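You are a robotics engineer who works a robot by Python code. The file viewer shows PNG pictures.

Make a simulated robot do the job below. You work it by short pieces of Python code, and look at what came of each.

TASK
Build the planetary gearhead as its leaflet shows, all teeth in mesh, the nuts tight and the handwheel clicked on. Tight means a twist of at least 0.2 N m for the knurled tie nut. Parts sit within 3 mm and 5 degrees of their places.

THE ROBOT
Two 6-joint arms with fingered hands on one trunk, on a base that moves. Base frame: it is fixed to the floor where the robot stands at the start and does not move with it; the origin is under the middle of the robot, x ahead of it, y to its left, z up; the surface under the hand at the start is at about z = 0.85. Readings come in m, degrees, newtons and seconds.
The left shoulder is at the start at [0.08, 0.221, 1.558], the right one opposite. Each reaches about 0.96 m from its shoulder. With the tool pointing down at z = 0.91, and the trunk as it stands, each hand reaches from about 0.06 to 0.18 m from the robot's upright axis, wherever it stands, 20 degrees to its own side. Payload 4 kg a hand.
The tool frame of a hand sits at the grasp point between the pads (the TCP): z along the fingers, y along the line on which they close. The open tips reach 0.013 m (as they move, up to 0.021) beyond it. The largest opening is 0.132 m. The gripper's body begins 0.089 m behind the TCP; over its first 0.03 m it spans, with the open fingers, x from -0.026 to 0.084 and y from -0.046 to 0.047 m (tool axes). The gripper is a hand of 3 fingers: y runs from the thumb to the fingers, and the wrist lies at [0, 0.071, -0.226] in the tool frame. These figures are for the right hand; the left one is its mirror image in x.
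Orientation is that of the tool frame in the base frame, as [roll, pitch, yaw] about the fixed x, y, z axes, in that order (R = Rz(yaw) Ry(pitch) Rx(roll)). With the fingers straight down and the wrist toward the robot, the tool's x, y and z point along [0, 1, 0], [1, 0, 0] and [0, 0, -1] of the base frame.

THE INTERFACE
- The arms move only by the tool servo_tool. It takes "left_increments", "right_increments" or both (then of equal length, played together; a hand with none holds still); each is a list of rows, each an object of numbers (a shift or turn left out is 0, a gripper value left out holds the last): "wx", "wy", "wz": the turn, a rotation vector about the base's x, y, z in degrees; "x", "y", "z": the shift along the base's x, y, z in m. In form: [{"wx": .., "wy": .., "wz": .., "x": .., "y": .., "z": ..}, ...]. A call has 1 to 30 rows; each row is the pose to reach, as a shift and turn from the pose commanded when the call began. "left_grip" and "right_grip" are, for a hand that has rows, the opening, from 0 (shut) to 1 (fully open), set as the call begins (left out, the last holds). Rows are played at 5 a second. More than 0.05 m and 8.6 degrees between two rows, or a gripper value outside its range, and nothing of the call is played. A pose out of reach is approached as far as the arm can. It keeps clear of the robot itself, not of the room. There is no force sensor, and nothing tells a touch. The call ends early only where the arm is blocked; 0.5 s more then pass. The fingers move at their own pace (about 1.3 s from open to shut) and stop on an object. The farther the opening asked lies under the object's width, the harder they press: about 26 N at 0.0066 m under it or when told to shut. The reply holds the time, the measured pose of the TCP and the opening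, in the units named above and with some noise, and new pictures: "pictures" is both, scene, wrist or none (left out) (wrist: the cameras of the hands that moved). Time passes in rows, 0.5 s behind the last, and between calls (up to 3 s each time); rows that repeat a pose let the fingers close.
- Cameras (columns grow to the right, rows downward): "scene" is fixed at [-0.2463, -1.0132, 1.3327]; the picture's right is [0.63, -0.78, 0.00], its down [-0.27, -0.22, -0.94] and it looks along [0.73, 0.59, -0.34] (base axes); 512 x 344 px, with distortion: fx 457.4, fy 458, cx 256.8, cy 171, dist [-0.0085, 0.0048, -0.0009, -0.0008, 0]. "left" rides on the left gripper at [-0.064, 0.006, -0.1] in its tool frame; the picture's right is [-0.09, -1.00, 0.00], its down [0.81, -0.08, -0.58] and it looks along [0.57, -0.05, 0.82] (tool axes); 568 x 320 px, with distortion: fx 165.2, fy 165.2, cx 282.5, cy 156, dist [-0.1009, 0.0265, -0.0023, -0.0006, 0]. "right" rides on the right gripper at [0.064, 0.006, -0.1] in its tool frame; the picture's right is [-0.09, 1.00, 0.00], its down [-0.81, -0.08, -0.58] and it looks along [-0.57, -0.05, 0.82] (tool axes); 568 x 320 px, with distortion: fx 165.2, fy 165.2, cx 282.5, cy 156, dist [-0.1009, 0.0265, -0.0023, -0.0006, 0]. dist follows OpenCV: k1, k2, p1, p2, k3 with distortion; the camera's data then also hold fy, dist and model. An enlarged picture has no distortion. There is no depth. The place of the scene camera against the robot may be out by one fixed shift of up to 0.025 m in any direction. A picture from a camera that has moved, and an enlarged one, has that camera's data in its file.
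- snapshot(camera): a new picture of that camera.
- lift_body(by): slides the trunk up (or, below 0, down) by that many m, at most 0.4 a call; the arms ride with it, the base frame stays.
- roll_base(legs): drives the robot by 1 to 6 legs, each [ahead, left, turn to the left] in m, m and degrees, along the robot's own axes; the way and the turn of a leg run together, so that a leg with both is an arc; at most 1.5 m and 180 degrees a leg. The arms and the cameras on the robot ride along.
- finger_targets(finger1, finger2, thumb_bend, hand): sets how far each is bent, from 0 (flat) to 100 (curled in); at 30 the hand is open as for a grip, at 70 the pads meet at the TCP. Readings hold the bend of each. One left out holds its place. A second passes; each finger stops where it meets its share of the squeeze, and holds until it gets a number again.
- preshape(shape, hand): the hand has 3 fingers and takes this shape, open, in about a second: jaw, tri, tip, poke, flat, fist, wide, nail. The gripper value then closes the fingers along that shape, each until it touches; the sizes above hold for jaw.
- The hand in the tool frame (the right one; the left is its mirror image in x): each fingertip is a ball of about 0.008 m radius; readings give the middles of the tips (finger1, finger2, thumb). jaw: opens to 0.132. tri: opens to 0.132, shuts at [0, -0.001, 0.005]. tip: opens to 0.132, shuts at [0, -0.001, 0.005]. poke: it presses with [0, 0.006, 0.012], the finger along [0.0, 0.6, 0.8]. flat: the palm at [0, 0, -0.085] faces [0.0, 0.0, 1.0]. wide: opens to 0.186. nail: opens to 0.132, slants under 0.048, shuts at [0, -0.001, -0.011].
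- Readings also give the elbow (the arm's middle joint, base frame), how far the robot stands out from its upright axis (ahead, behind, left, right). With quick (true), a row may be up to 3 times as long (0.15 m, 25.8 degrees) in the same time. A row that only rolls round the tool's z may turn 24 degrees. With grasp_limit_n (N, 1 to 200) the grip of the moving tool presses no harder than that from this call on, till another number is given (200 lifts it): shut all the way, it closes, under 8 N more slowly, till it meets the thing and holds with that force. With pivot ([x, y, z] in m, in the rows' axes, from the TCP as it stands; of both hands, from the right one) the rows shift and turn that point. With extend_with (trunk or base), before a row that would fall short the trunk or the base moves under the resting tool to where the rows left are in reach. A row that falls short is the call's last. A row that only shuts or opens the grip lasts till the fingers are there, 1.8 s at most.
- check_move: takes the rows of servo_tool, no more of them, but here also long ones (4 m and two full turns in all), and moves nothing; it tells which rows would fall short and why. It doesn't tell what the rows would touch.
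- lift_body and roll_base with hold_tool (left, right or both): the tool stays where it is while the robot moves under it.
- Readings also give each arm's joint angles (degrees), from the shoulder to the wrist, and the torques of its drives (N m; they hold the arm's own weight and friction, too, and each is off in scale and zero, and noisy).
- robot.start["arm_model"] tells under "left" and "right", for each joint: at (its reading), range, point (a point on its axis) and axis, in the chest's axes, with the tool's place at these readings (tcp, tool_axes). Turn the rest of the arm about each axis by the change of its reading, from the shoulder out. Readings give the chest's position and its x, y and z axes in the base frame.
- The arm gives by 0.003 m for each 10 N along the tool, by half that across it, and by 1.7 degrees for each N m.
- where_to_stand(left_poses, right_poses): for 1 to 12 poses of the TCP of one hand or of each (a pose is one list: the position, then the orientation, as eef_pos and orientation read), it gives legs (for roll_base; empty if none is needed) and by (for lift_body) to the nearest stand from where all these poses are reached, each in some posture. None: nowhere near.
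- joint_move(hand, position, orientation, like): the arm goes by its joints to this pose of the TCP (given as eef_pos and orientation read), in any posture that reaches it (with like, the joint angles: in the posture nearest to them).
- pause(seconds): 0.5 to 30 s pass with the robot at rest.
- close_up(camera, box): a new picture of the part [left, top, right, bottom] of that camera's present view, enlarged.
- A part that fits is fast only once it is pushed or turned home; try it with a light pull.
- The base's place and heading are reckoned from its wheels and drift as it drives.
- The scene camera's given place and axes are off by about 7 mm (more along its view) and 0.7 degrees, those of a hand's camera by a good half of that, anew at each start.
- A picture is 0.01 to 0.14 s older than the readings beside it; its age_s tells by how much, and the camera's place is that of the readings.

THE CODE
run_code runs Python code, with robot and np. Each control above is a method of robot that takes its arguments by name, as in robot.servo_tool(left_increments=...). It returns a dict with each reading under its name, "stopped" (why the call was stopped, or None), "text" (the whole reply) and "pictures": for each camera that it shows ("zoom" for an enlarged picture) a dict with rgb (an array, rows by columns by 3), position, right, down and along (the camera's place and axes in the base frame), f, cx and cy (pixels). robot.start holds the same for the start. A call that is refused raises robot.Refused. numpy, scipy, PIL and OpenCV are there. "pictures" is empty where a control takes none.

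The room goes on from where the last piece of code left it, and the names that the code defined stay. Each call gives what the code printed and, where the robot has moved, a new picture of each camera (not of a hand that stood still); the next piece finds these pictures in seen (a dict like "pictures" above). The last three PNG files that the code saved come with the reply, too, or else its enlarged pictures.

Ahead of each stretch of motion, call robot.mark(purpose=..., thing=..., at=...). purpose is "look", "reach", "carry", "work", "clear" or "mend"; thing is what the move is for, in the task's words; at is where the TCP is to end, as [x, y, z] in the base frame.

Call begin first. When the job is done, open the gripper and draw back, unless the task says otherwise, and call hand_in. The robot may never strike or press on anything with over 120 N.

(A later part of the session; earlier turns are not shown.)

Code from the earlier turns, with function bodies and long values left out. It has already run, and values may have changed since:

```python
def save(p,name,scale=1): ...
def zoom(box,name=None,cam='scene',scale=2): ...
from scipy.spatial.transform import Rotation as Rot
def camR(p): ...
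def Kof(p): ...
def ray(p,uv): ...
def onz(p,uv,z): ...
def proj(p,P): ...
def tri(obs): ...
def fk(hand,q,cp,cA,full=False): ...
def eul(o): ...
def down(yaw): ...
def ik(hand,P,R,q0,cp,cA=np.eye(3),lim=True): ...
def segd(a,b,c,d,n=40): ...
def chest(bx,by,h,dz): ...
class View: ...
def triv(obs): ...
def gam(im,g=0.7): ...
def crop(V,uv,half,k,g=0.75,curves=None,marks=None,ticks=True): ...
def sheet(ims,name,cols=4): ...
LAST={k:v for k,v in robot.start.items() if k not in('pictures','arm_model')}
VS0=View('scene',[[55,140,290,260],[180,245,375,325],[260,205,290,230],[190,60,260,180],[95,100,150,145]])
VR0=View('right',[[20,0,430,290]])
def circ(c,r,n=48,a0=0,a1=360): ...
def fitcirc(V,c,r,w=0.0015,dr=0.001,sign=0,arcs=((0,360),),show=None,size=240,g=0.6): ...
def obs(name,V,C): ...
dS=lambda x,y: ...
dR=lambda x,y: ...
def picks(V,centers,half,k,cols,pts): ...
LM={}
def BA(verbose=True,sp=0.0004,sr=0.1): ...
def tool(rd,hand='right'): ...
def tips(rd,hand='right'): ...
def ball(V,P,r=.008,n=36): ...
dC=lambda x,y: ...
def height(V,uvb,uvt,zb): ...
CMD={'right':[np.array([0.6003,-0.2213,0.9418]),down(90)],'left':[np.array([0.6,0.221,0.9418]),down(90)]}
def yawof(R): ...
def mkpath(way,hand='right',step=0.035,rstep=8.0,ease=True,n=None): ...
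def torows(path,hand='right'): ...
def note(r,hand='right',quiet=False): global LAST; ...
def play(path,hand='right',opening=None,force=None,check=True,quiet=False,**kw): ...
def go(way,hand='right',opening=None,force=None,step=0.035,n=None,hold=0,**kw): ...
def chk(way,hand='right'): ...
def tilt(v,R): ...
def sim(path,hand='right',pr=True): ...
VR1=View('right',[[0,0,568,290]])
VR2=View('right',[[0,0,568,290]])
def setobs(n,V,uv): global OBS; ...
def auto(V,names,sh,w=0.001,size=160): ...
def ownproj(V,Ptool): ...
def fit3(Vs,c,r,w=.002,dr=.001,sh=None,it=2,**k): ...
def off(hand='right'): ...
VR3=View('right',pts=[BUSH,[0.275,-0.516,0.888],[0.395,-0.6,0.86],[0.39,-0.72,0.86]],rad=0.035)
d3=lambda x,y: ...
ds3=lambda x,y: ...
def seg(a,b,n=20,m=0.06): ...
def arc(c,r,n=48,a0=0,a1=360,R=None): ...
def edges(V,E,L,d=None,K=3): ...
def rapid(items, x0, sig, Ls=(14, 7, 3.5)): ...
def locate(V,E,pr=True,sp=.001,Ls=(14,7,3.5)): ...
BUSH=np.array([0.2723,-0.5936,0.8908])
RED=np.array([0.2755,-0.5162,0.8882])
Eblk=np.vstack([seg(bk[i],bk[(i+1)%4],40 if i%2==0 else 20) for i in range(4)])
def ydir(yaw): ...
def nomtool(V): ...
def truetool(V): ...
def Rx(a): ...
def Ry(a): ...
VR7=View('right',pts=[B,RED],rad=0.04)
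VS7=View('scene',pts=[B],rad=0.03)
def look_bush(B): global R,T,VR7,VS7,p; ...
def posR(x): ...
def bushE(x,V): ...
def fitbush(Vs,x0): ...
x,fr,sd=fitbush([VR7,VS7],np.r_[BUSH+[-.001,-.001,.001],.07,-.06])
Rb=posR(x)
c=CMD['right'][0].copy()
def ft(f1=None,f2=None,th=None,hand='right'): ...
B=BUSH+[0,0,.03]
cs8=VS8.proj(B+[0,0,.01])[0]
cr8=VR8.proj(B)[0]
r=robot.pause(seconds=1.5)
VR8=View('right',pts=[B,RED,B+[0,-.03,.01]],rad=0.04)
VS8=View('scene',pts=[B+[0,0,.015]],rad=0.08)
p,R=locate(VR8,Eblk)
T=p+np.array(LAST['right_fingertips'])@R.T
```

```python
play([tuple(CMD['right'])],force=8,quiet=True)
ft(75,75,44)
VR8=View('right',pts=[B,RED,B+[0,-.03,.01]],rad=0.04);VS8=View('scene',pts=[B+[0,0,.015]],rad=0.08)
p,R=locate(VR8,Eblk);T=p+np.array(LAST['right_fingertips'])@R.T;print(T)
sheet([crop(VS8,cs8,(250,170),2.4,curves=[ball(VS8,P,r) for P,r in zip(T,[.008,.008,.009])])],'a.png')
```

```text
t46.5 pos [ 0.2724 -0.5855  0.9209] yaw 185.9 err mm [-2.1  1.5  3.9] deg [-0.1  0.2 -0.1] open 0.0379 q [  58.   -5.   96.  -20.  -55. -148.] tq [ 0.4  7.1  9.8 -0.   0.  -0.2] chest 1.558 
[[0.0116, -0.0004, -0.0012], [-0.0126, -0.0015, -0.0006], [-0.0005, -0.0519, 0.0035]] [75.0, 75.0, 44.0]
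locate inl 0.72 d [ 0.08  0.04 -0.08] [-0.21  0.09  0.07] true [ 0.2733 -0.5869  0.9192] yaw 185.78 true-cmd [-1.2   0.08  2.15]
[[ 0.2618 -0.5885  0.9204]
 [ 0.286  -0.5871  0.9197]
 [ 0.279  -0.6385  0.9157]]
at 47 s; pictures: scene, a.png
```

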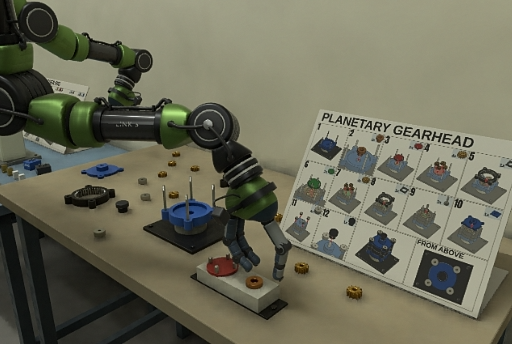

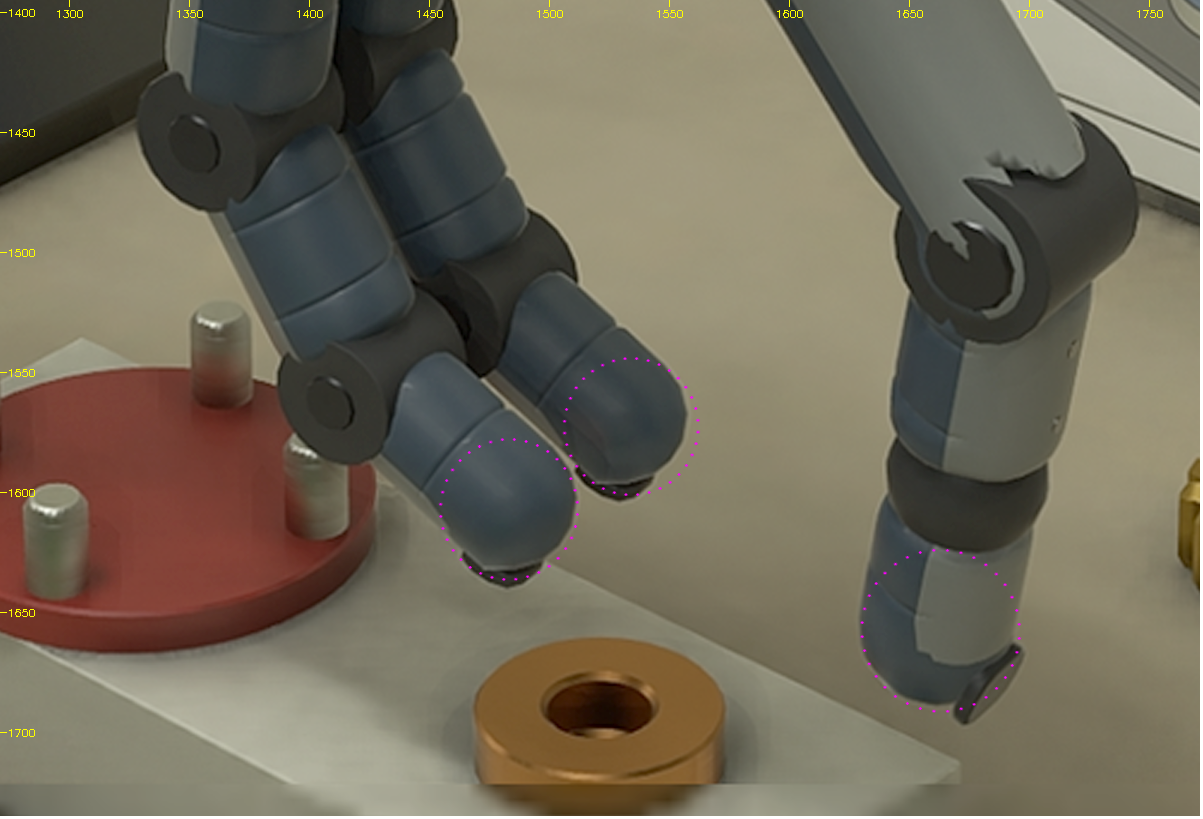

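```python
ft(77,77,45)
Tt=np.array(LAST['right_fingertips']);F=(Tt[0]+Tt[1])/2
ang=np.degrees(np.arctan2(0.0037-F[2]-0.0009,0.041));print(F,ang)
YB=195;Rn=down(YB)@Rx(ang)
fw=BUSH+ydir(YB)*0.0205;fw[2]=0.8832+0.008
tcp=fw-Rn@np.r_[0,F[1:]];print(tcp,tcp+Tt@Rn.T)
OFF=np.array([-0.0018,0.0,0.002])
W=[(tcp-OFF+[0,0,0.02],Rn),(tcp-OFF+[0,0,0.004],Rn,0.007)];sim(mkpath(W));chk(W)
```

```text
t47.4 pos [ 0.2724 -0.5855  0.9209] yaw 185.9 err mm [-2.1  1.5  3.9] deg [-0.1  0.2 -0.1] open 0.0336 q [  58.   -5.   96.  -20.  -55. -148.] tq [ 0.6  6.4  9.8 -0.   0.  -0.1] chest 1.558 
[[0.0124, -0.0032, -0.004], [-0.0124, -0.0046, -0.0029], [-0.0009, -0.0499, 0.0043]] [77.0, 77.0, 45.0]
[ 0.     -0.0039 -0.0034] 8.66738717995549
[ 0.2661 -0.5706  0.8872] [[ 0.2548 -0.5763  0.8916]
 [ 0.2792 -0.5713  0.8908]
 [ 0.2799 -0.6186  0.8905]]
n 5 min [  57.  -12.   95.  -23.  -50. -151.    0.] max [  56.8   -7.8   98.1  -21.   -38.3 -148.3    0. ]
5 every row is in reach
right fingertips at the last pose, as now bent (base frame): [[0.255, -0.577, 0.896], [0.278, -0.57, 0.896], [0.279, -0.619, 0.895]]
at 47 s; pictures: scene, right
```

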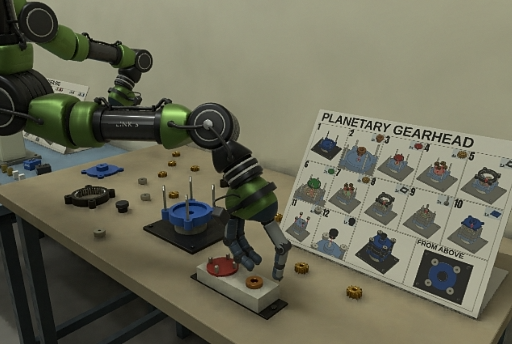

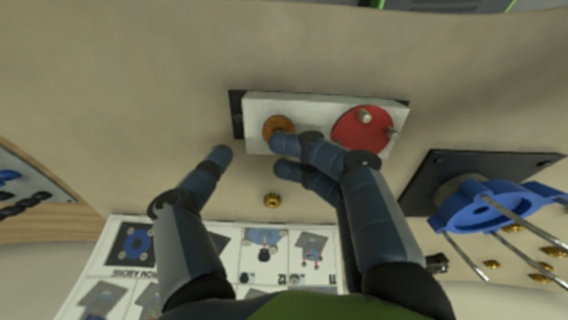

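```python
go(W)
def look_bush(B):
    global VR7,VS7,p,R,T
    VR7=View('right',pts=[B,RED],rad=0.04);VS7=View('scene',pts=[B],rad=0.045)
    p,R=locate(VR7,Eblk);T=p+np.array(LAST['right_fingertips'])@R.T
    for P in T: q=(P-BUSH)*1e3;print('radial %.1f'%(np.hypot(*q[:2])-15),'above block %.1f'%((P[2]-.8832)*1e3),(down(YB).T@q).round(1))
    sheet([crop(VS7,VS7.proj(BUSH)[0]-[20,10],(160,100),2.8,curves=[ball(VS7,P,r) for P,r in zip(T,[.008,.008,.009])]),crop(VR7,VR7.proj(BUSH)[0],(300,280),1,curves=[ball(VR7,P,r) for P,r in zip(T,[.008,.008,.009])])],'a.png',3)
look_bush(BUSH)
```

```text
t49.3 pos [ 0.2651 -0.5703  0.8926] yaw 194.9 err mm [-2.8  0.3  3.4] deg [ 0.1  0.2 -0.1] open 0.0336 q [  58.  -12.   95.  -21.  -38. -151.] tq [ 1.7  5.1  9.5  0.1  0.2 -0.3] chest 1.5579 
locate inl 0.48 d [-0.07  0.02  0.2 ] [ 0.19 -0.13  0.35] true [ 0.266  -0.5702  0.8913] yaw 194.93 true-cmd [-1.93  0.4   2.12]
radial 10.0 above block 12.6 [12.4 21.7 -5. ]
radial 8.6 above block 11.6 [-12.4  20.1  -4. ]
radial 10.7 above block 11.2 [ -0.8 -25.7  -3.6]
at 49 s; pictures: scene, right, a.png
```

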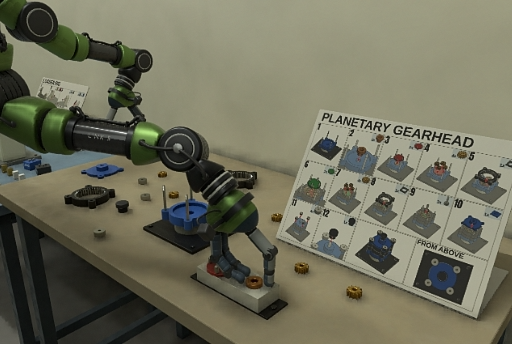

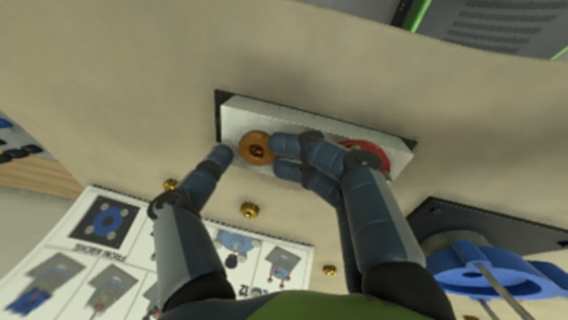

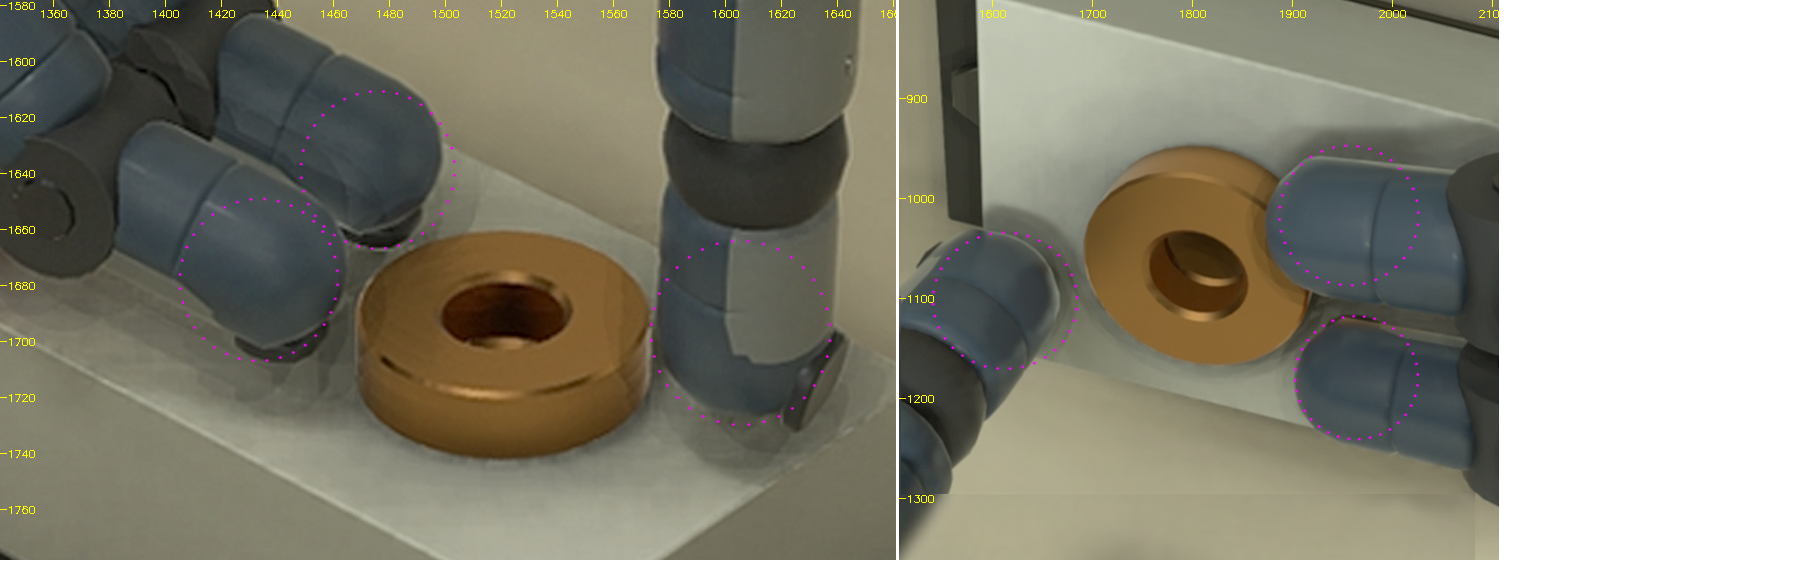

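```python
c=CMD['right'][0].copy()+np.array([-0.0004,-0.0006,0])
go([(c+[0,0,-0.0075],None)],n=3)
ft(th=56)
look_bush(BUSH)
```

```text
t50.5 pos [ 0.2662 -0.5707  0.8862] yaw 194.9 err mm [-1.3  0.5  4.5] deg [-0.4 -0.  -0.1] open 0.0335 q [  58.  -12.   94.  -22.  -36. -150.] tq [ 1.   3.4  7.8 -0.1 -0.4 -0.3] chest 1.5588 
t51.5 pos [ 0.2655 -0.5729  0.8875] yaw 195.0 err mm [-2.  -1.7  5.8] deg [-0.6 -0.2  0. ] open 0.0287 q [  58.  -12.   94.  -22.  -36. -150.] tq [ 0.1  2.1  6.1  0.2 -0.9 -0.2] chest 1.5588 
[[0.0124, -0.0032, -0.004], [-0.0124, -0.0046, -0.0029], [0.0003, -0.045, 0.0035]] [77.0, 77.0, 48.0]
locate inl 0.49 d [-0.08  0.02  0.16] [ 0.2  -0.23 -0.43] true [ 0.2658 -0.5729  0.8865] yaw 194.98 true-cmd [-1.7  -1.67  4.76]
radial 8.4 above block 7.8 [13.3 19.2 -0.2]
radial 6.1 above block 6.8 [-11.5  17.7   0.8]
radial 8.3 above block 7.2 [  1.2 -23.2   0.4]
at 52 s; pictures: scene, right, a.png
```

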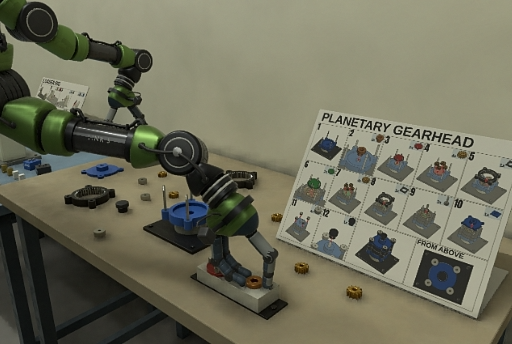

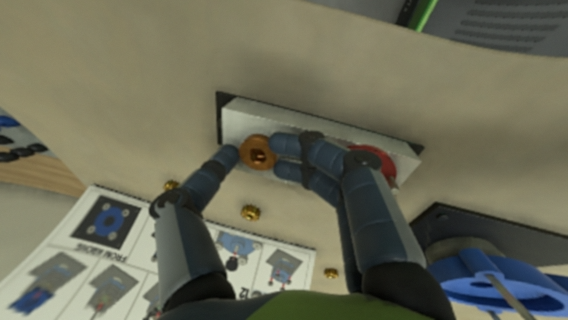

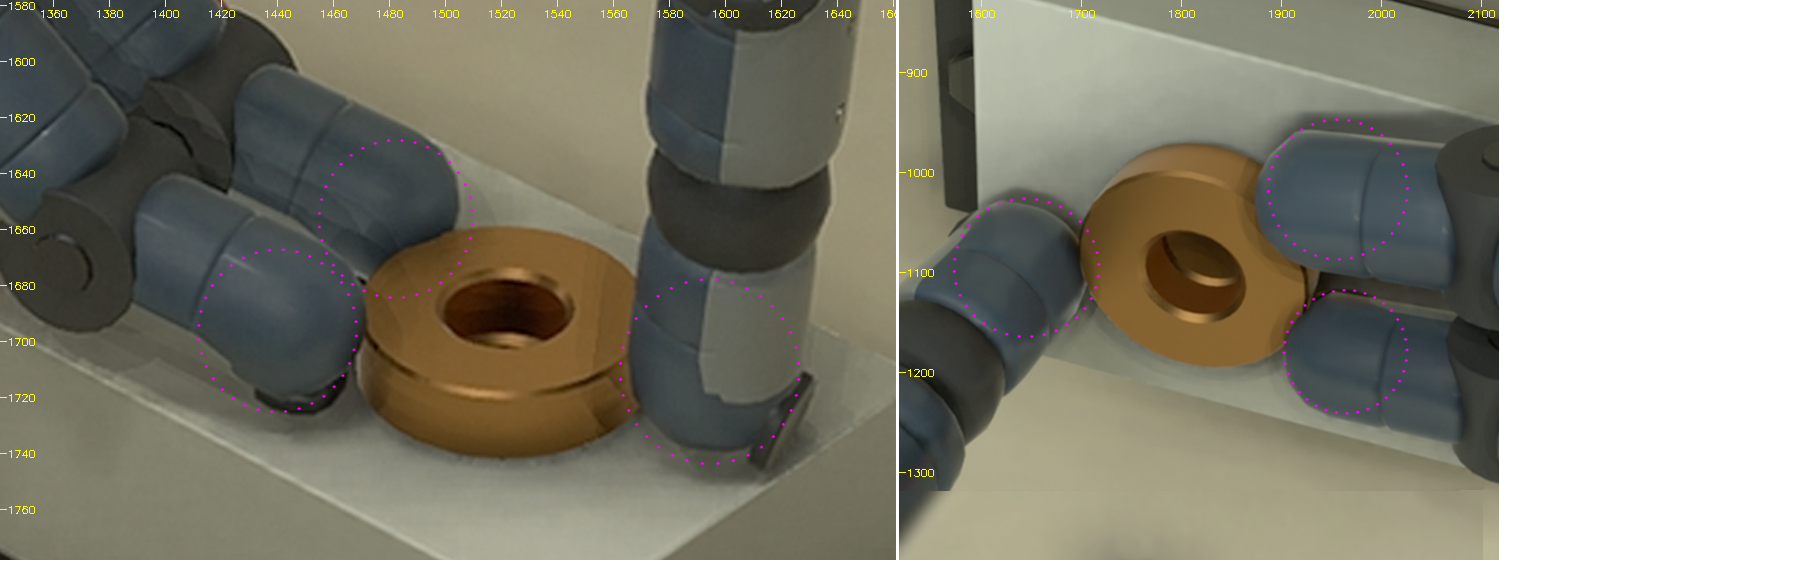

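```python
robot.mark(purpose='carry',thing='bush',at=[0.3827,-0.295,0.90])
c=CMD['right'][0].copy()+np.array([0.0,-0.001,0])
go([(c+[0,0,0.0018],None)],n=1)
ft(th=56)
go([(c+[0,0,0.008],None)],n=3)
print(LAST['right_fingertips'],LAST['right_bend'])
look_bush(BUSH)
```

```text
t52.0 pos [ 0.2655 -0.5728  0.8877] yaw 194.8 err mm [-2.  -0.6  4.2] deg [-0.6 -0.1 -0.2] open 0.0284 q [  58.  -12.   94.  -22.  -36. -150.] tq [ 1.6  3.6  7.4  0.3 -0.7 -0.3] chest 1.5588 
t53.1 pos [ 0.2668 -0.5724  0.889 ] yaw 194.8 err mm [-0.7 -0.2  5.5] deg [-0.6 -0.2 -0.2] open 0.0264 q [  58.  -12.   94.  -22.  -36. -150.] tq [ 0.4  2.9  6.1  0.2 -0.6 -0.3] chest 1.5588 
[[0.0124, -0.0032, -0.004], [-0.0121, -0.0023, -0.0041], [-0.0009, -0.0428, 0.0043]] [77.0, 77.0, 49.0]
t54.1 pos [ 0.266  -0.5719  0.8916] yaw 194.8 err mm [-1.5  0.3  1.9] deg [ 0.1  0.1 -0.2] open 0.0256 q [  58.  -12.   95.  -21.  -38. -151.] tq [ 0.5  5.6 11.6 -0.1  0.  -0.3] chest 1.559 
[[0.0124, -0.0032, -0.004], [-0.0117, -0.0036, -0.0033], [-0.0002, -0.0419, 0.0045]] [77.0, 77.0, 50.0]
locate inl 0.56 d [ 0.05  0.02 -0.  ] [ 0.72  0.57 -0.26] true [ 0.266  -0.5727  0.8906] yaw 194.72 true-cmd [-1.56 -0.54  0.92]
radial 8.3 above block 11.9 [13.1 19.3 -4.3]
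radial 6.7 above block 11.2 [-11.   18.7  -3.6]
radial 5.3 above block 9.2 [  0.7 -20.3  -1.6]
at 54 s; pictures: scene, right, a.png
```

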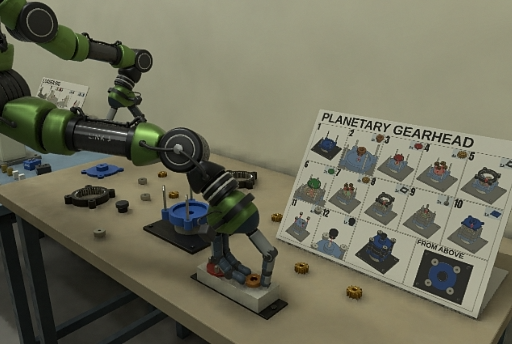

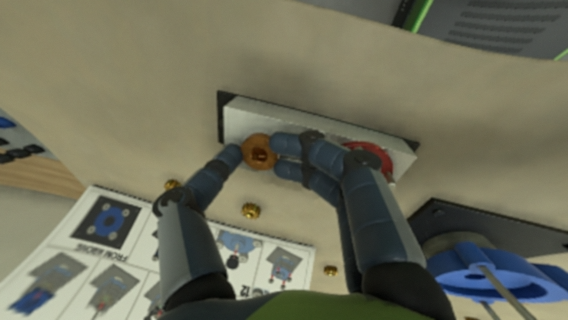

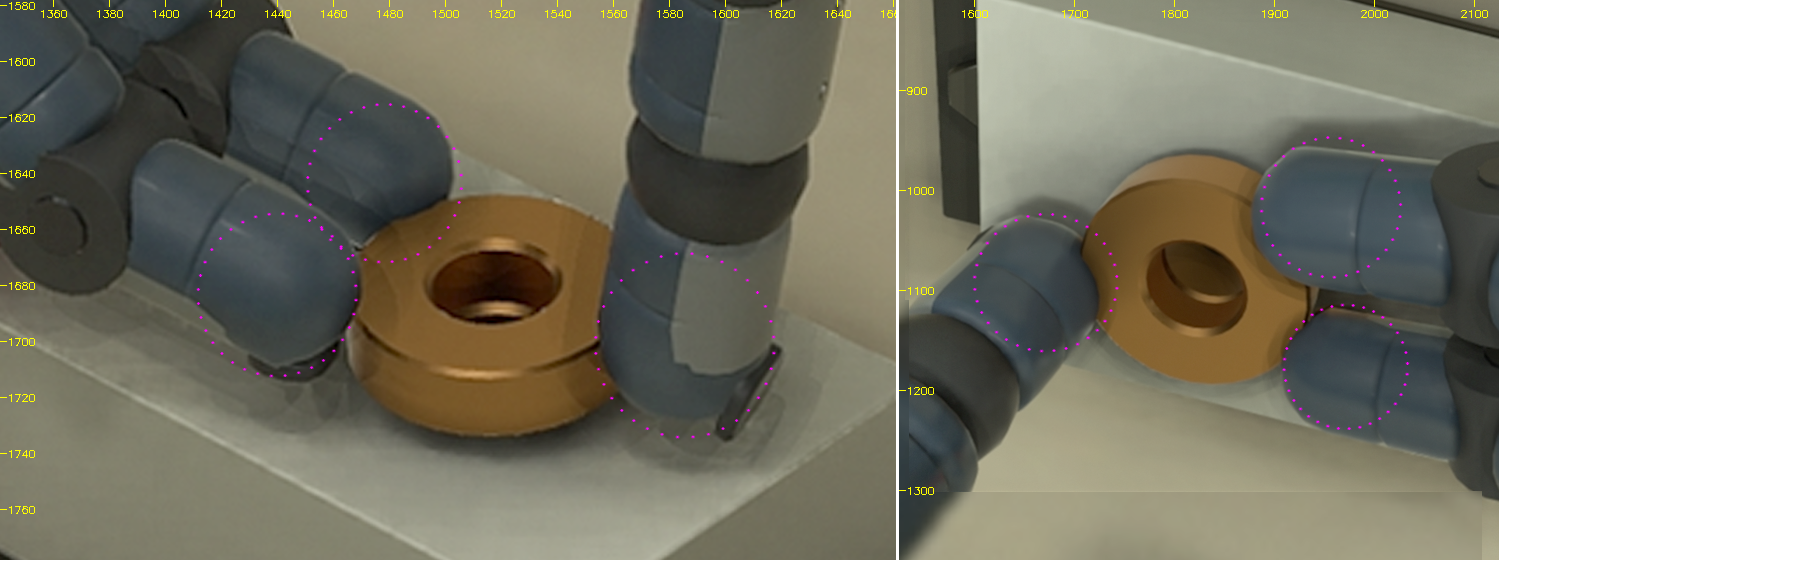

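```python
def rel_bush(x0):
    x,fr,sd=fitbush([VR7,VS7],x0);Rb=posR(x);print('bush',x[:3],np.degrees(x[3:]).round(1),round(fr,2),'in tool',(R.T@(x[:3]-p)*1e3).round(2),(R.T@Rb[:,2]).round(3))
    for P in T: q=Rb.T@(P-x[:3])*1e3;print('  radial %.1f above %.1f'%(np.hypot(*q[:2])-15,q[2]))
    return x
xb=rel_bush(np.r_[BUSH+[-.001,0,.003],0,-.06])
c=CMD['right'][0].copy()
go([(c+[0.0005,0,0.005],None)],n=3)
print(LAST['right_fingertips'],LAST['right_bend'])
look_bush(BUSH+[0,0,.008]);xb=rel_bush(xb+[0,0,.005,0,0])
```

```text
bush [ 0.2708 -0.5935  0.8948] [ 1.8 -3.8] 0.64 in tool [  0.6  -21.76  -0.91] [ 0.075 -0.161 -0.984]
  radial 7.2 above 0.9
  radial 7.0 above -1.5
  radial 5.8 above -2.1
t55.3 pos [ 0.2664 -0.5715  0.8965] yaw 194.8 err mm [-1.6  0.7  1.8] deg [ 0.1  0.1 -0.2] open 0.0256 q [  58.  -12.   96.  -21.  -39. -152.] tq [ 0.6  5.1 11.4 -0.1  0.2 -0.2] chest 1.5591 
[[0.0124, -0.0032, -0.004], [-0.0117, -0.0036, -0.0033], [-0.0002, -0.0419, 0.0045]] [77.0, 77.0, 50.0]
locate inl 0.47 d [ 0.03  0.   -0.05] [ 0.85 -0.13 -0.17] true [ 0.2666 -0.573   0.8958] yaw 194.73 true-cmd [-1.46 -0.82  1.09]
radial 7.7 above block 17.1 [12.6 18.9 -9.5]
radial 6.6 above block 16.4 [-11.5  18.3  -8.8]
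radial 5.7 above block 14.4 [  0.2 -20.7  -6.8]
bush [ 0.2713 -0.5939  0.9001] [ 2.2 -3.8] 0.66 in tool [  0.75 -21.83  -1.05] [ 0.076 -0.169 -0.983]
  radial 7.2 above 0.6
  radial 7.1 above -1.8
  radial 5.7 above -2.1
at 55 s; pictures: scene, right, a.png
```

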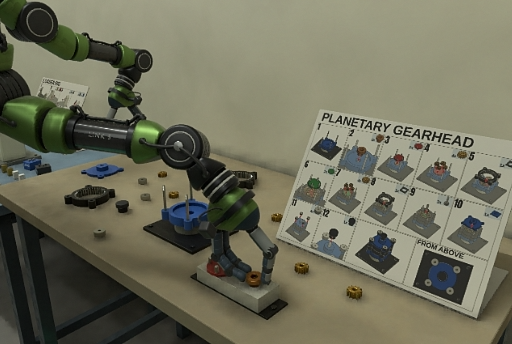

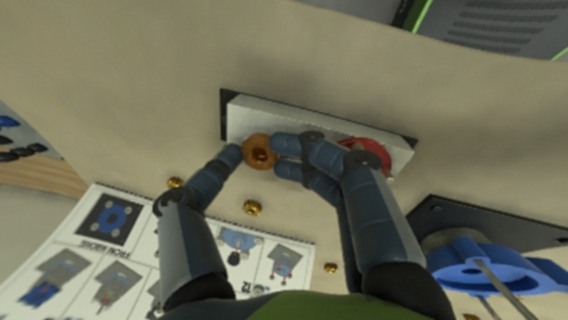

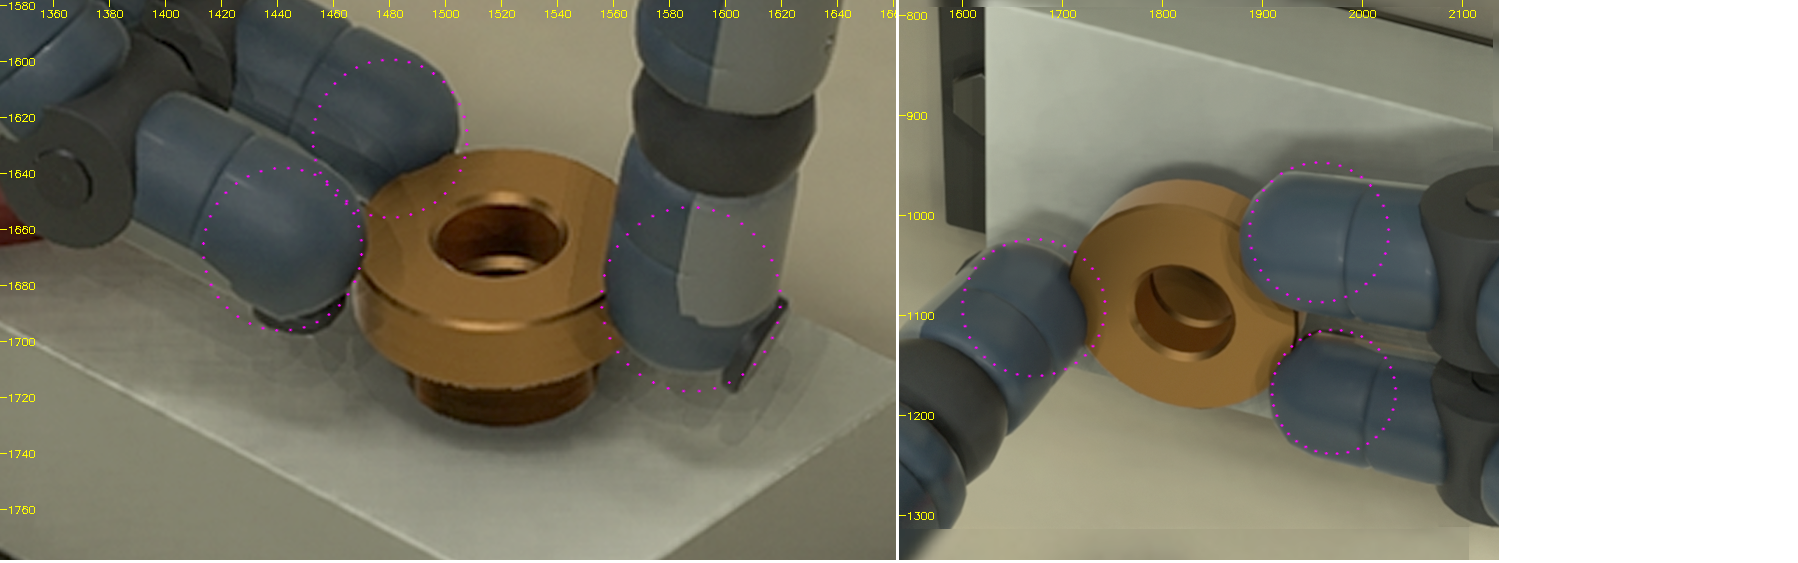

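```python
GB=(R.T@(xb[:3]-p),R.T@posR(xb)[:,2])
HC=np.mean([LM['rod_'+k] for k in ['mm','mp','pm','pp']],0);ZR=HC[2];RB=np.linalg.norm(LM['rod_pp']-HC);HA=np.degrees(np.arctan2(*(LM['rod_pp']-HC)[1::-1]))-45;print(HC,RB,HA)
def fn(x,V): return np.vstack([arc([x[0],x[1],x[2]],x[3],60),np.vstack([arc([x[0],x[1],x[2]],x[4],12,a-28,a+28) for a in HA+np.arange(4)*90]),arc([x[0],x[1],x[5]],x[6],24)]),None
x,fr,sd=rapid([(V,lambda x,V=V:fn(x,V)) for V in (VR0,VR1,VR2,VS0)],[HC[0],HC[1],.9044,.0384,.0467,.8964,.0092],[.001]*7,Ls=(7,3.5));print(x,fr)
ZH,RI,RO,ZF=x[2],x[3],x[4],x[5];HC=np.array([HC[0],HC[1],ZH])
RODS=np.array([LM['rod_'+k] for k in ['pp','mp','mm','pm']])
pc=[LM['pc_'+k] for k in ['mm','mp','pp','pm']]
Eplate=np.vstack([seg(pc[i],pc[(i+1)%4],24) for i in range(4)]);Erods=np.vstack([arc(P,.002,12) for P in RODS])
def Eouter(z): return np.vstack([arc([HC[0],HC[1],z],RO,12,a-28,a+28) for a in HA+np.arange(4)*90])
Ecav=arc(HC,RI,60)
sheet([crop(VR2,VR2.proj(HC)[0],(450,350),1.4,curves=[e[:,:3] for e in (Eplate,Erods,Ecav,Eouter(ZH))])],'a.png')
def align(a,b):
    v=np.cross(a,b);s=np.linalg.norm(v);return np.eye(3) if s<1e-9 else Rot.from_rotvec(v/s*np.arctan2(s,a@b)).as_matrix()
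def place(G,P,yaw):
    Rn=align(down(yaw)@G[1],np.array([0,0,1.]))@down(yaw);return np.array(P)-Rn@G[0],Rn
```

```text
[ 0.3831 -0.3148  0.9637] 0.05412750982199909 -2.1550734268907306
[ 0.383  -0.3148  0.9043  0.0384  0.0471  0.8963  0.0092] 0.7803030303030303
at 55 s; pictures: a.png
```

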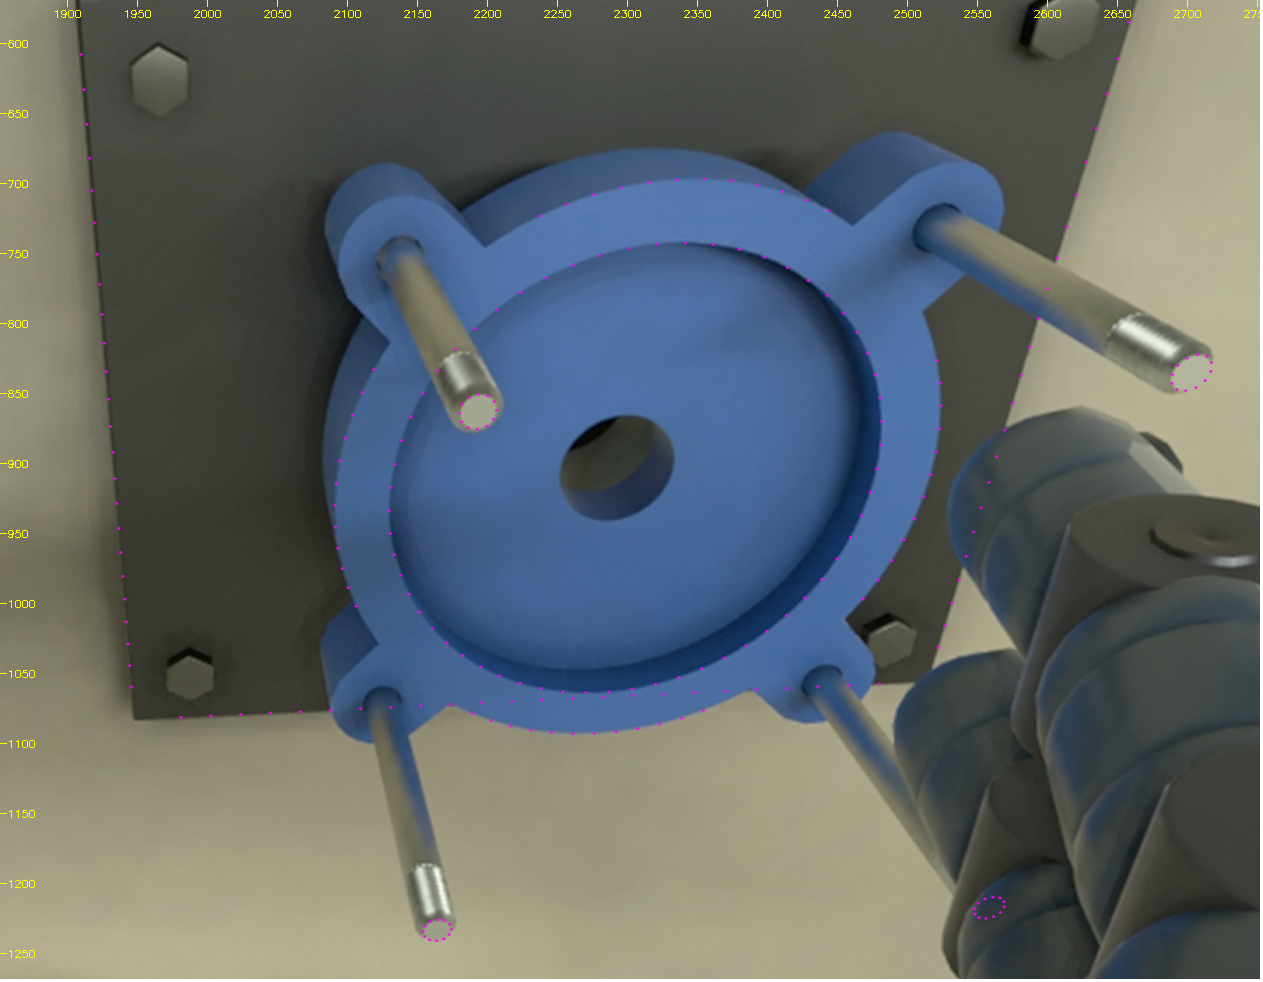

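```python
OFF=np.array([-0.002,0.0,0.002])
c,Rc=CMD['right']
pa,Ra=place(GB,[HC[0],HC[1],0.994],179);pb,_=place(GB,[HC[0],HC[1],0.926],179)
W=[(c+[0.0003,0.0003,0.012],Rc,0.006),(c+[0.003,0.005,0.04],Rc,0.02),(np.array([0.32,-0.43,0.995]),place(GB,[0,0,0],184)[1]),(pa-OFF,Ra),(pb-OFF+[0,0,.02],Ra,0.025),(pb-OFF,Ra,0.012)]
sim(mkpath(W));go(W)
print(LAST['right_fingertips'],LAST['right_bend'])
def look_h(P,E,rad=0.03,hs=(160,120),hr=(420,336),pr=True):
    global VR7,VS7,p,R,T
    VR7=View('right',pts=[HC],rad=0.085);VS7=View('scene',pts=[P],rad=0.05)
    p,R=locate(VR7,E);T=p+np.array(LAST['right_fingertips'])@R.T
def show(P,curves=(),hs=(130,110),hr=(400,330),name='a.png'):
    sheet([crop(VS7,VS7.proj(P)[0],hs,620/2/hs[1],curves=[c[:,:3] for c in curves]),crop(VR7,VR7.proj(P)[0],hr,620/2/hr[1],curves=[c[:,:3] for c in curves])],name,3)
Eh=np.vstack([Eplate,Erods,Ecav,Eouter(ZH)])
look_h(HC+[0,0,.01],Eh)
xb=rel_bush(np.r_[p+R@GB[0],0,0]);print('offset mm',(xb[:3]-HC)*1e3)
show(HC+[0,0,.005],[Eh,arc(xb[:3],.0073,R=posR(xb))])
```

```text
n 17 min [  -6.  -18.   96.  -51. -105. -152.    0.] max [ 57.   -7.8 116.9 -20.6 -39.1 -86.8   0. ]
t59.1 pos [ 0.3818 -0.2928  0.9219] yaw 178.6 err mm [-4.1  0.7  2.7] deg [-0.   0.2 -0. ] open 0.026 q [ -6.  -9.  97. -49. -97. -87.] tq [ 1.4  4.9  9.5 -0.6 -0.5 -0.1] chest 1.5591 
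[[0.0124, -0.0032, -0.004], [-0.0117, -0.0036, -0.0033], [-0.0002, -0.0419, 0.0045]] [77.0, 77.0, 50.0]
locate inl 0.60 d [-0.01 -0.11  0.11] [-1.09 -0.09  0.19] true [ 0.384  -0.2931  0.9204] yaw 178.57 true-cmd [-1.94  0.36  1.21]
bush [ 0.3834 -0.3141  0.9252] [-0.8  0.6] 0.53 in tool [  0.44 -21.52  -1.04] [ 0.068 -0.158 -0.985]
  radial 7.1 above 0.8
  radial 6.7 above -1.4
  radial 6.0 above -2.3
offset mm [ 0.3624  0.673  20.9352]
at 59 s; pictures: scene, right, a.png
```

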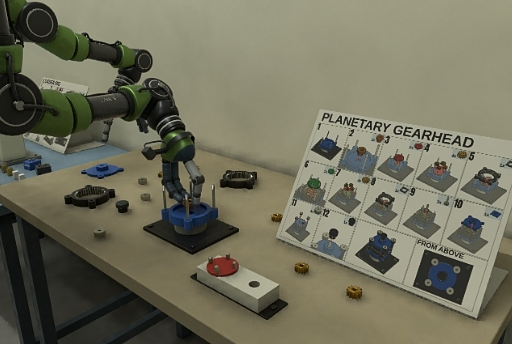

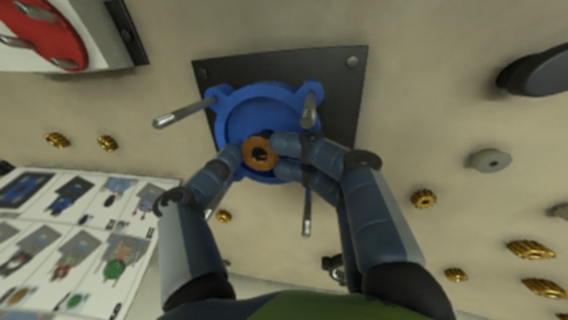

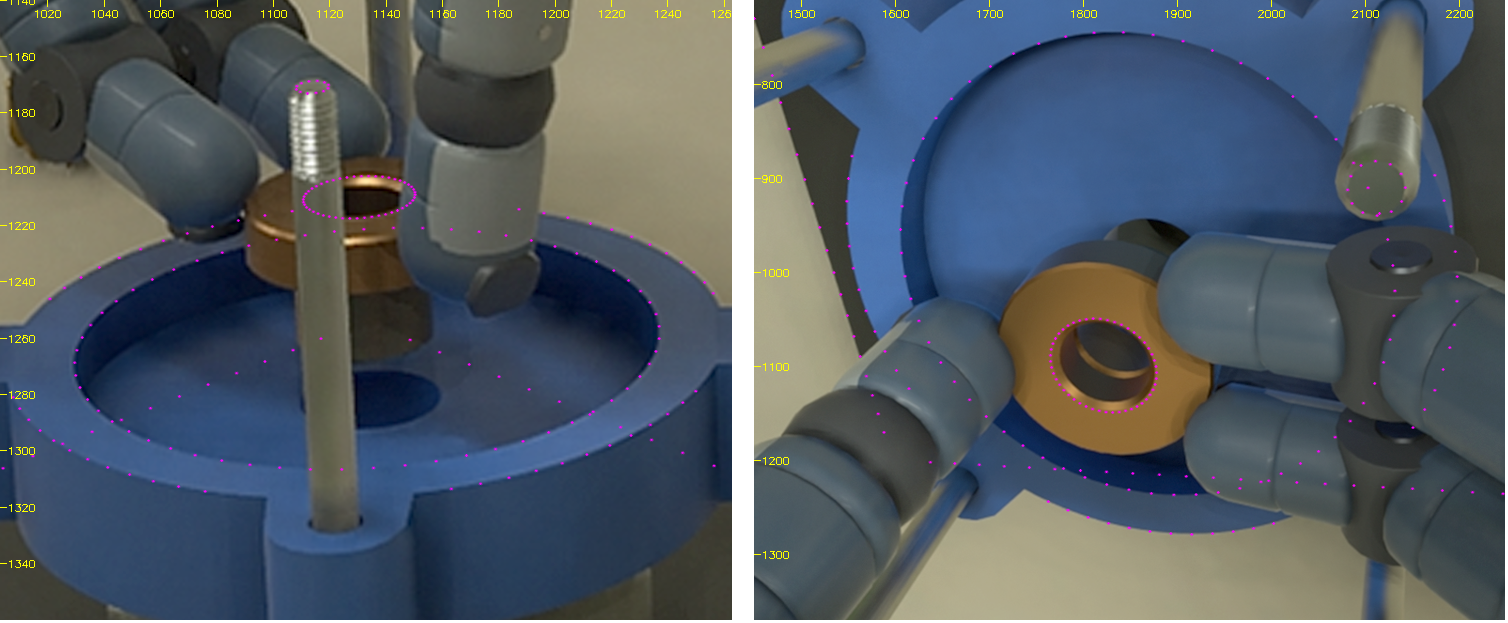

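```python
c=CMD['right'][0]+np.array([-0.0003,-0.0005,0])
go([(c+[0,0,-0.006],None),(c+[0,0,-0.0165],None)],step=0.003)
look_h(HC,Eh)
xb=rel_bush(np.r_[p+R@GB[0],0,0]);print('offset mm',(xb[:3]-HC)*1e3)
show(HC,[arc(xb[:3],.0073,R=posR(xb))])
```

```text
t60.9 pos [ 0.384  -0.2937  0.9056] yaw 178.5 err mm [-1.6  0.3  2.9] deg [-0.   0.2 -0.1] open 0.026 q [ -6.  -8.  93. -49. -96. -85.] tq [-0.1  5.3  9.6 -0.7 -0.6 -0.2] chest 1.5586 
locate inl 0.59 d [-0.02 -0.09  0.03] [0.88 0.   0.23] true [ 0.3843 -0.2936  0.9042] yaw 178.61 true-cmd [-1.39  0.42  1.44]
bush [ 0.3836 -0.3147  0.9089] [-0.5  1. ] 0.54 in tool [  0.51 -21.66  -0.97] [ 0.06  -0.164 -0.985]
  radial 6.3 above 0.2
  radial 6.9 above -1.4
  radial 5.9 above -2.1
offset mm [0.5479 0.0837 4.6103]
at 61 s; pictures: scene, right, a.png
```

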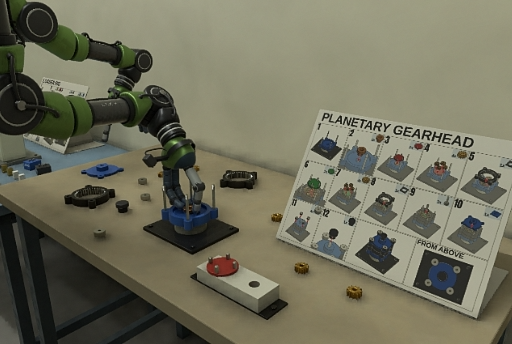

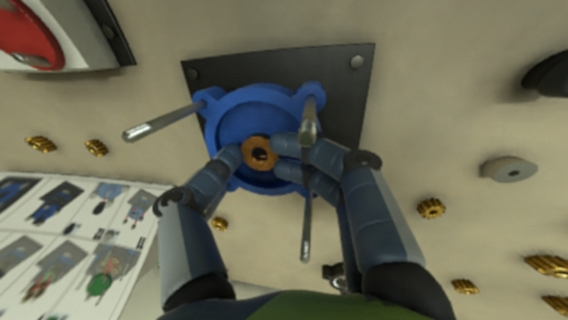

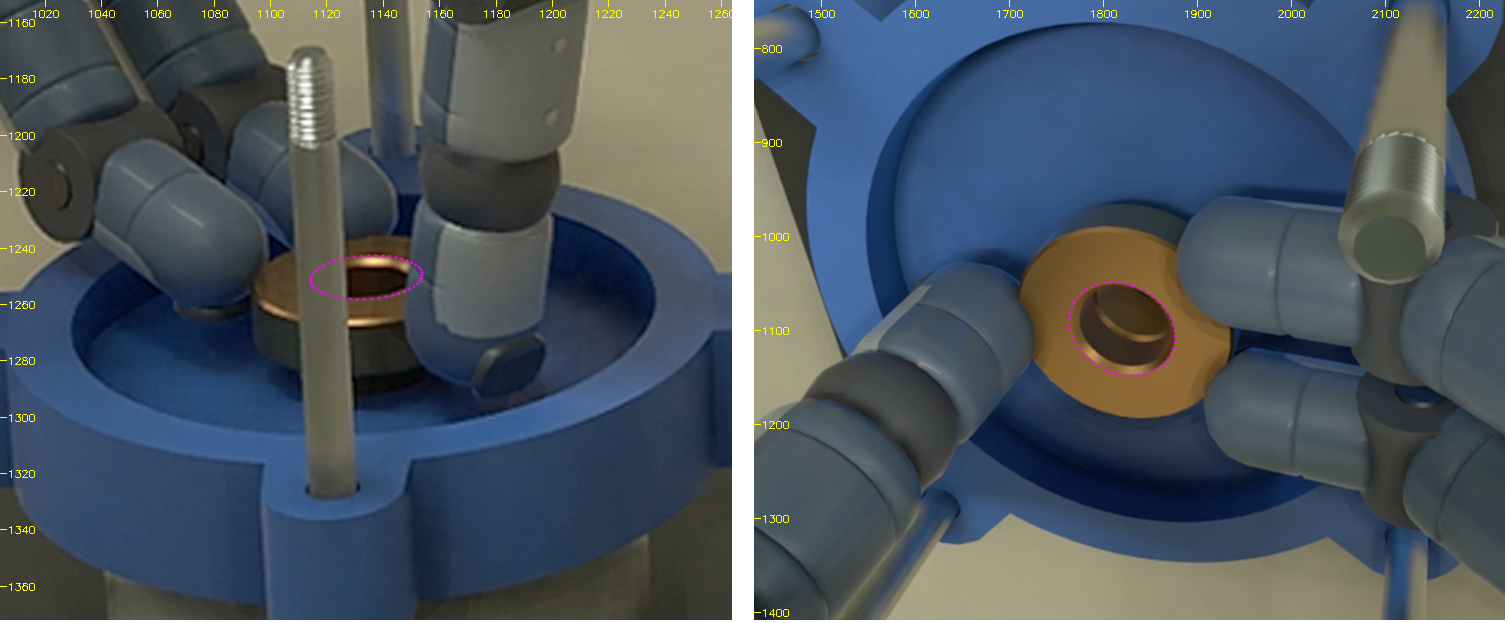

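```python
c=CMD['right'][0]+np.array([-0.0003,0,0])
go([(c+[0,0,-0.005],None)],n=3)
look_h(HC,Eh)
xb=rel_bush(np.r_[p+R@GB[0],0,0]);print('offset mm',(xb[:3]-HC)*1e3)
show(HC,[arc(xb[:3],.0073,R=posR(xb))])
```

```text
t61.7 pos [ 0.3843 -0.2927  0.9033] yaw 178.8 err mm [-1.   1.3  5.6] deg [ 0.1 -0.   0.2] open 0.0259 q [ -6.  -8.  93. -49. -95. -84.] tq [ 1.   4.5  5.9  0.3 -0.3 -0.1] chest 1.5586 
locate inl 0.59 d [-0.08 -0.12 -0.06] [-0.25  0.51  0.15] true [ 0.3838 -0.293   0.9019] yaw 178.63 true-cmd [-1.53  0.99  4.2 ]
bush [ 0.383  -0.3144  0.9069] [-0.3  0.7] 0.54 in tool [  0.67 -21.92  -1.15] [ 0.063 -0.166 -0.984]
  radial 6.0 above 1.0
  radial 6.8 above -1.2
  radial 5.7 above -2.3
offset mm [-0.0503  0.4296  2.6   ]
at 62 s; pictures: scene, a.png
```

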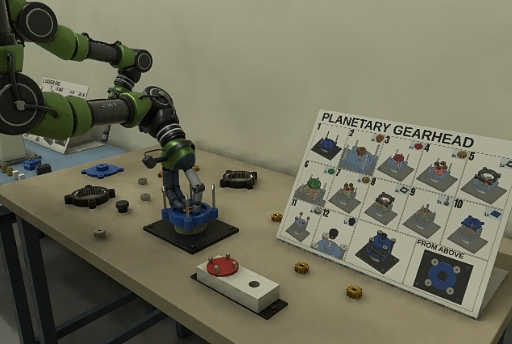

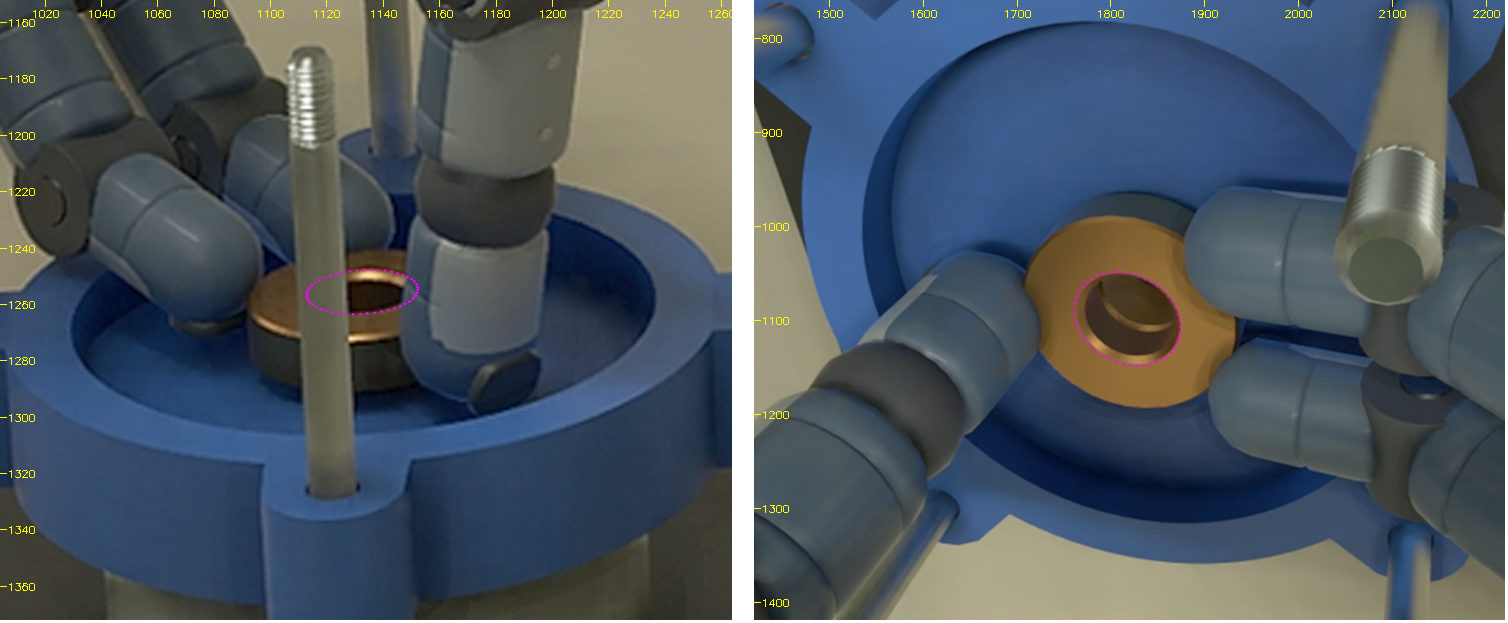

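```python
robot.mark(purpose='clear',thing='bush',at=[0.383,-0.292,0.916])
ft(th=45)
c=CMD['right'][0].copy()
go([(c+[0,0.001,0.004],None),(c+[0,0.001,0.015],None)],n=3)
look_h(HC,Eh)
xb=rel_bush(np.r_[HC+[0,0,.001],0,0]);print('offset mm',(xb[:3]-HC)*1e3)
show(HC,[arc(xb[:3],.0073,R=posR(xb))])
```

```text
t62.7 pos [ 0.3835 -0.2925  0.9028] yaw 178.8 err mm [-1.8  1.5  5.1] deg [ 0.2 -0.   0.2] open 0.0341 q [ -6.  -8.  93. -49. -95. -84.] tq [ 1.4  4.3  7.  -0.3 -0.3 -0.1] chest 1.5585 
[[0.0117, -0.0043, -0.0044], [-0.0118, -0.005, -0.0051], [0.0001, -0.0512, 0.0041]] [77.0, 78.0, 46.0]
t63.8 pos [ 0.3836 -0.293   0.9142] yaw 178.7 err mm [-1.7 -0.   1.5] deg [-0.1  0.2  0.1] open 0.0343 q [ -6.  -8.  95. -49. -97. -86.] tq [-0.1  4.8 10.3 -0.8 -0.7 -0.1] chest 1.5589 
locate inl 0.56 d [ 0.   -0.15  0.06] [ 0.98 -0.54 -0.63] true [ 0.3834 -0.2926  0.9135] yaw 178.58 true-cmd [-1.99  0.36  0.78]
bush [ 0.3828 -0.3149  0.9044] [ 1.  -0.3] 0.62 in tool [ -0.66 -20.41  12.82] [ 0.082 -0.188 -0.979]
  radial 7.1 above 14.8
  radial 8.0 above 13.7
  radial 13.6 above 14.4
offset mm [-0.2838 -0.1223  0.1003]
at 64 s; pictures: scene, right, a.png
```

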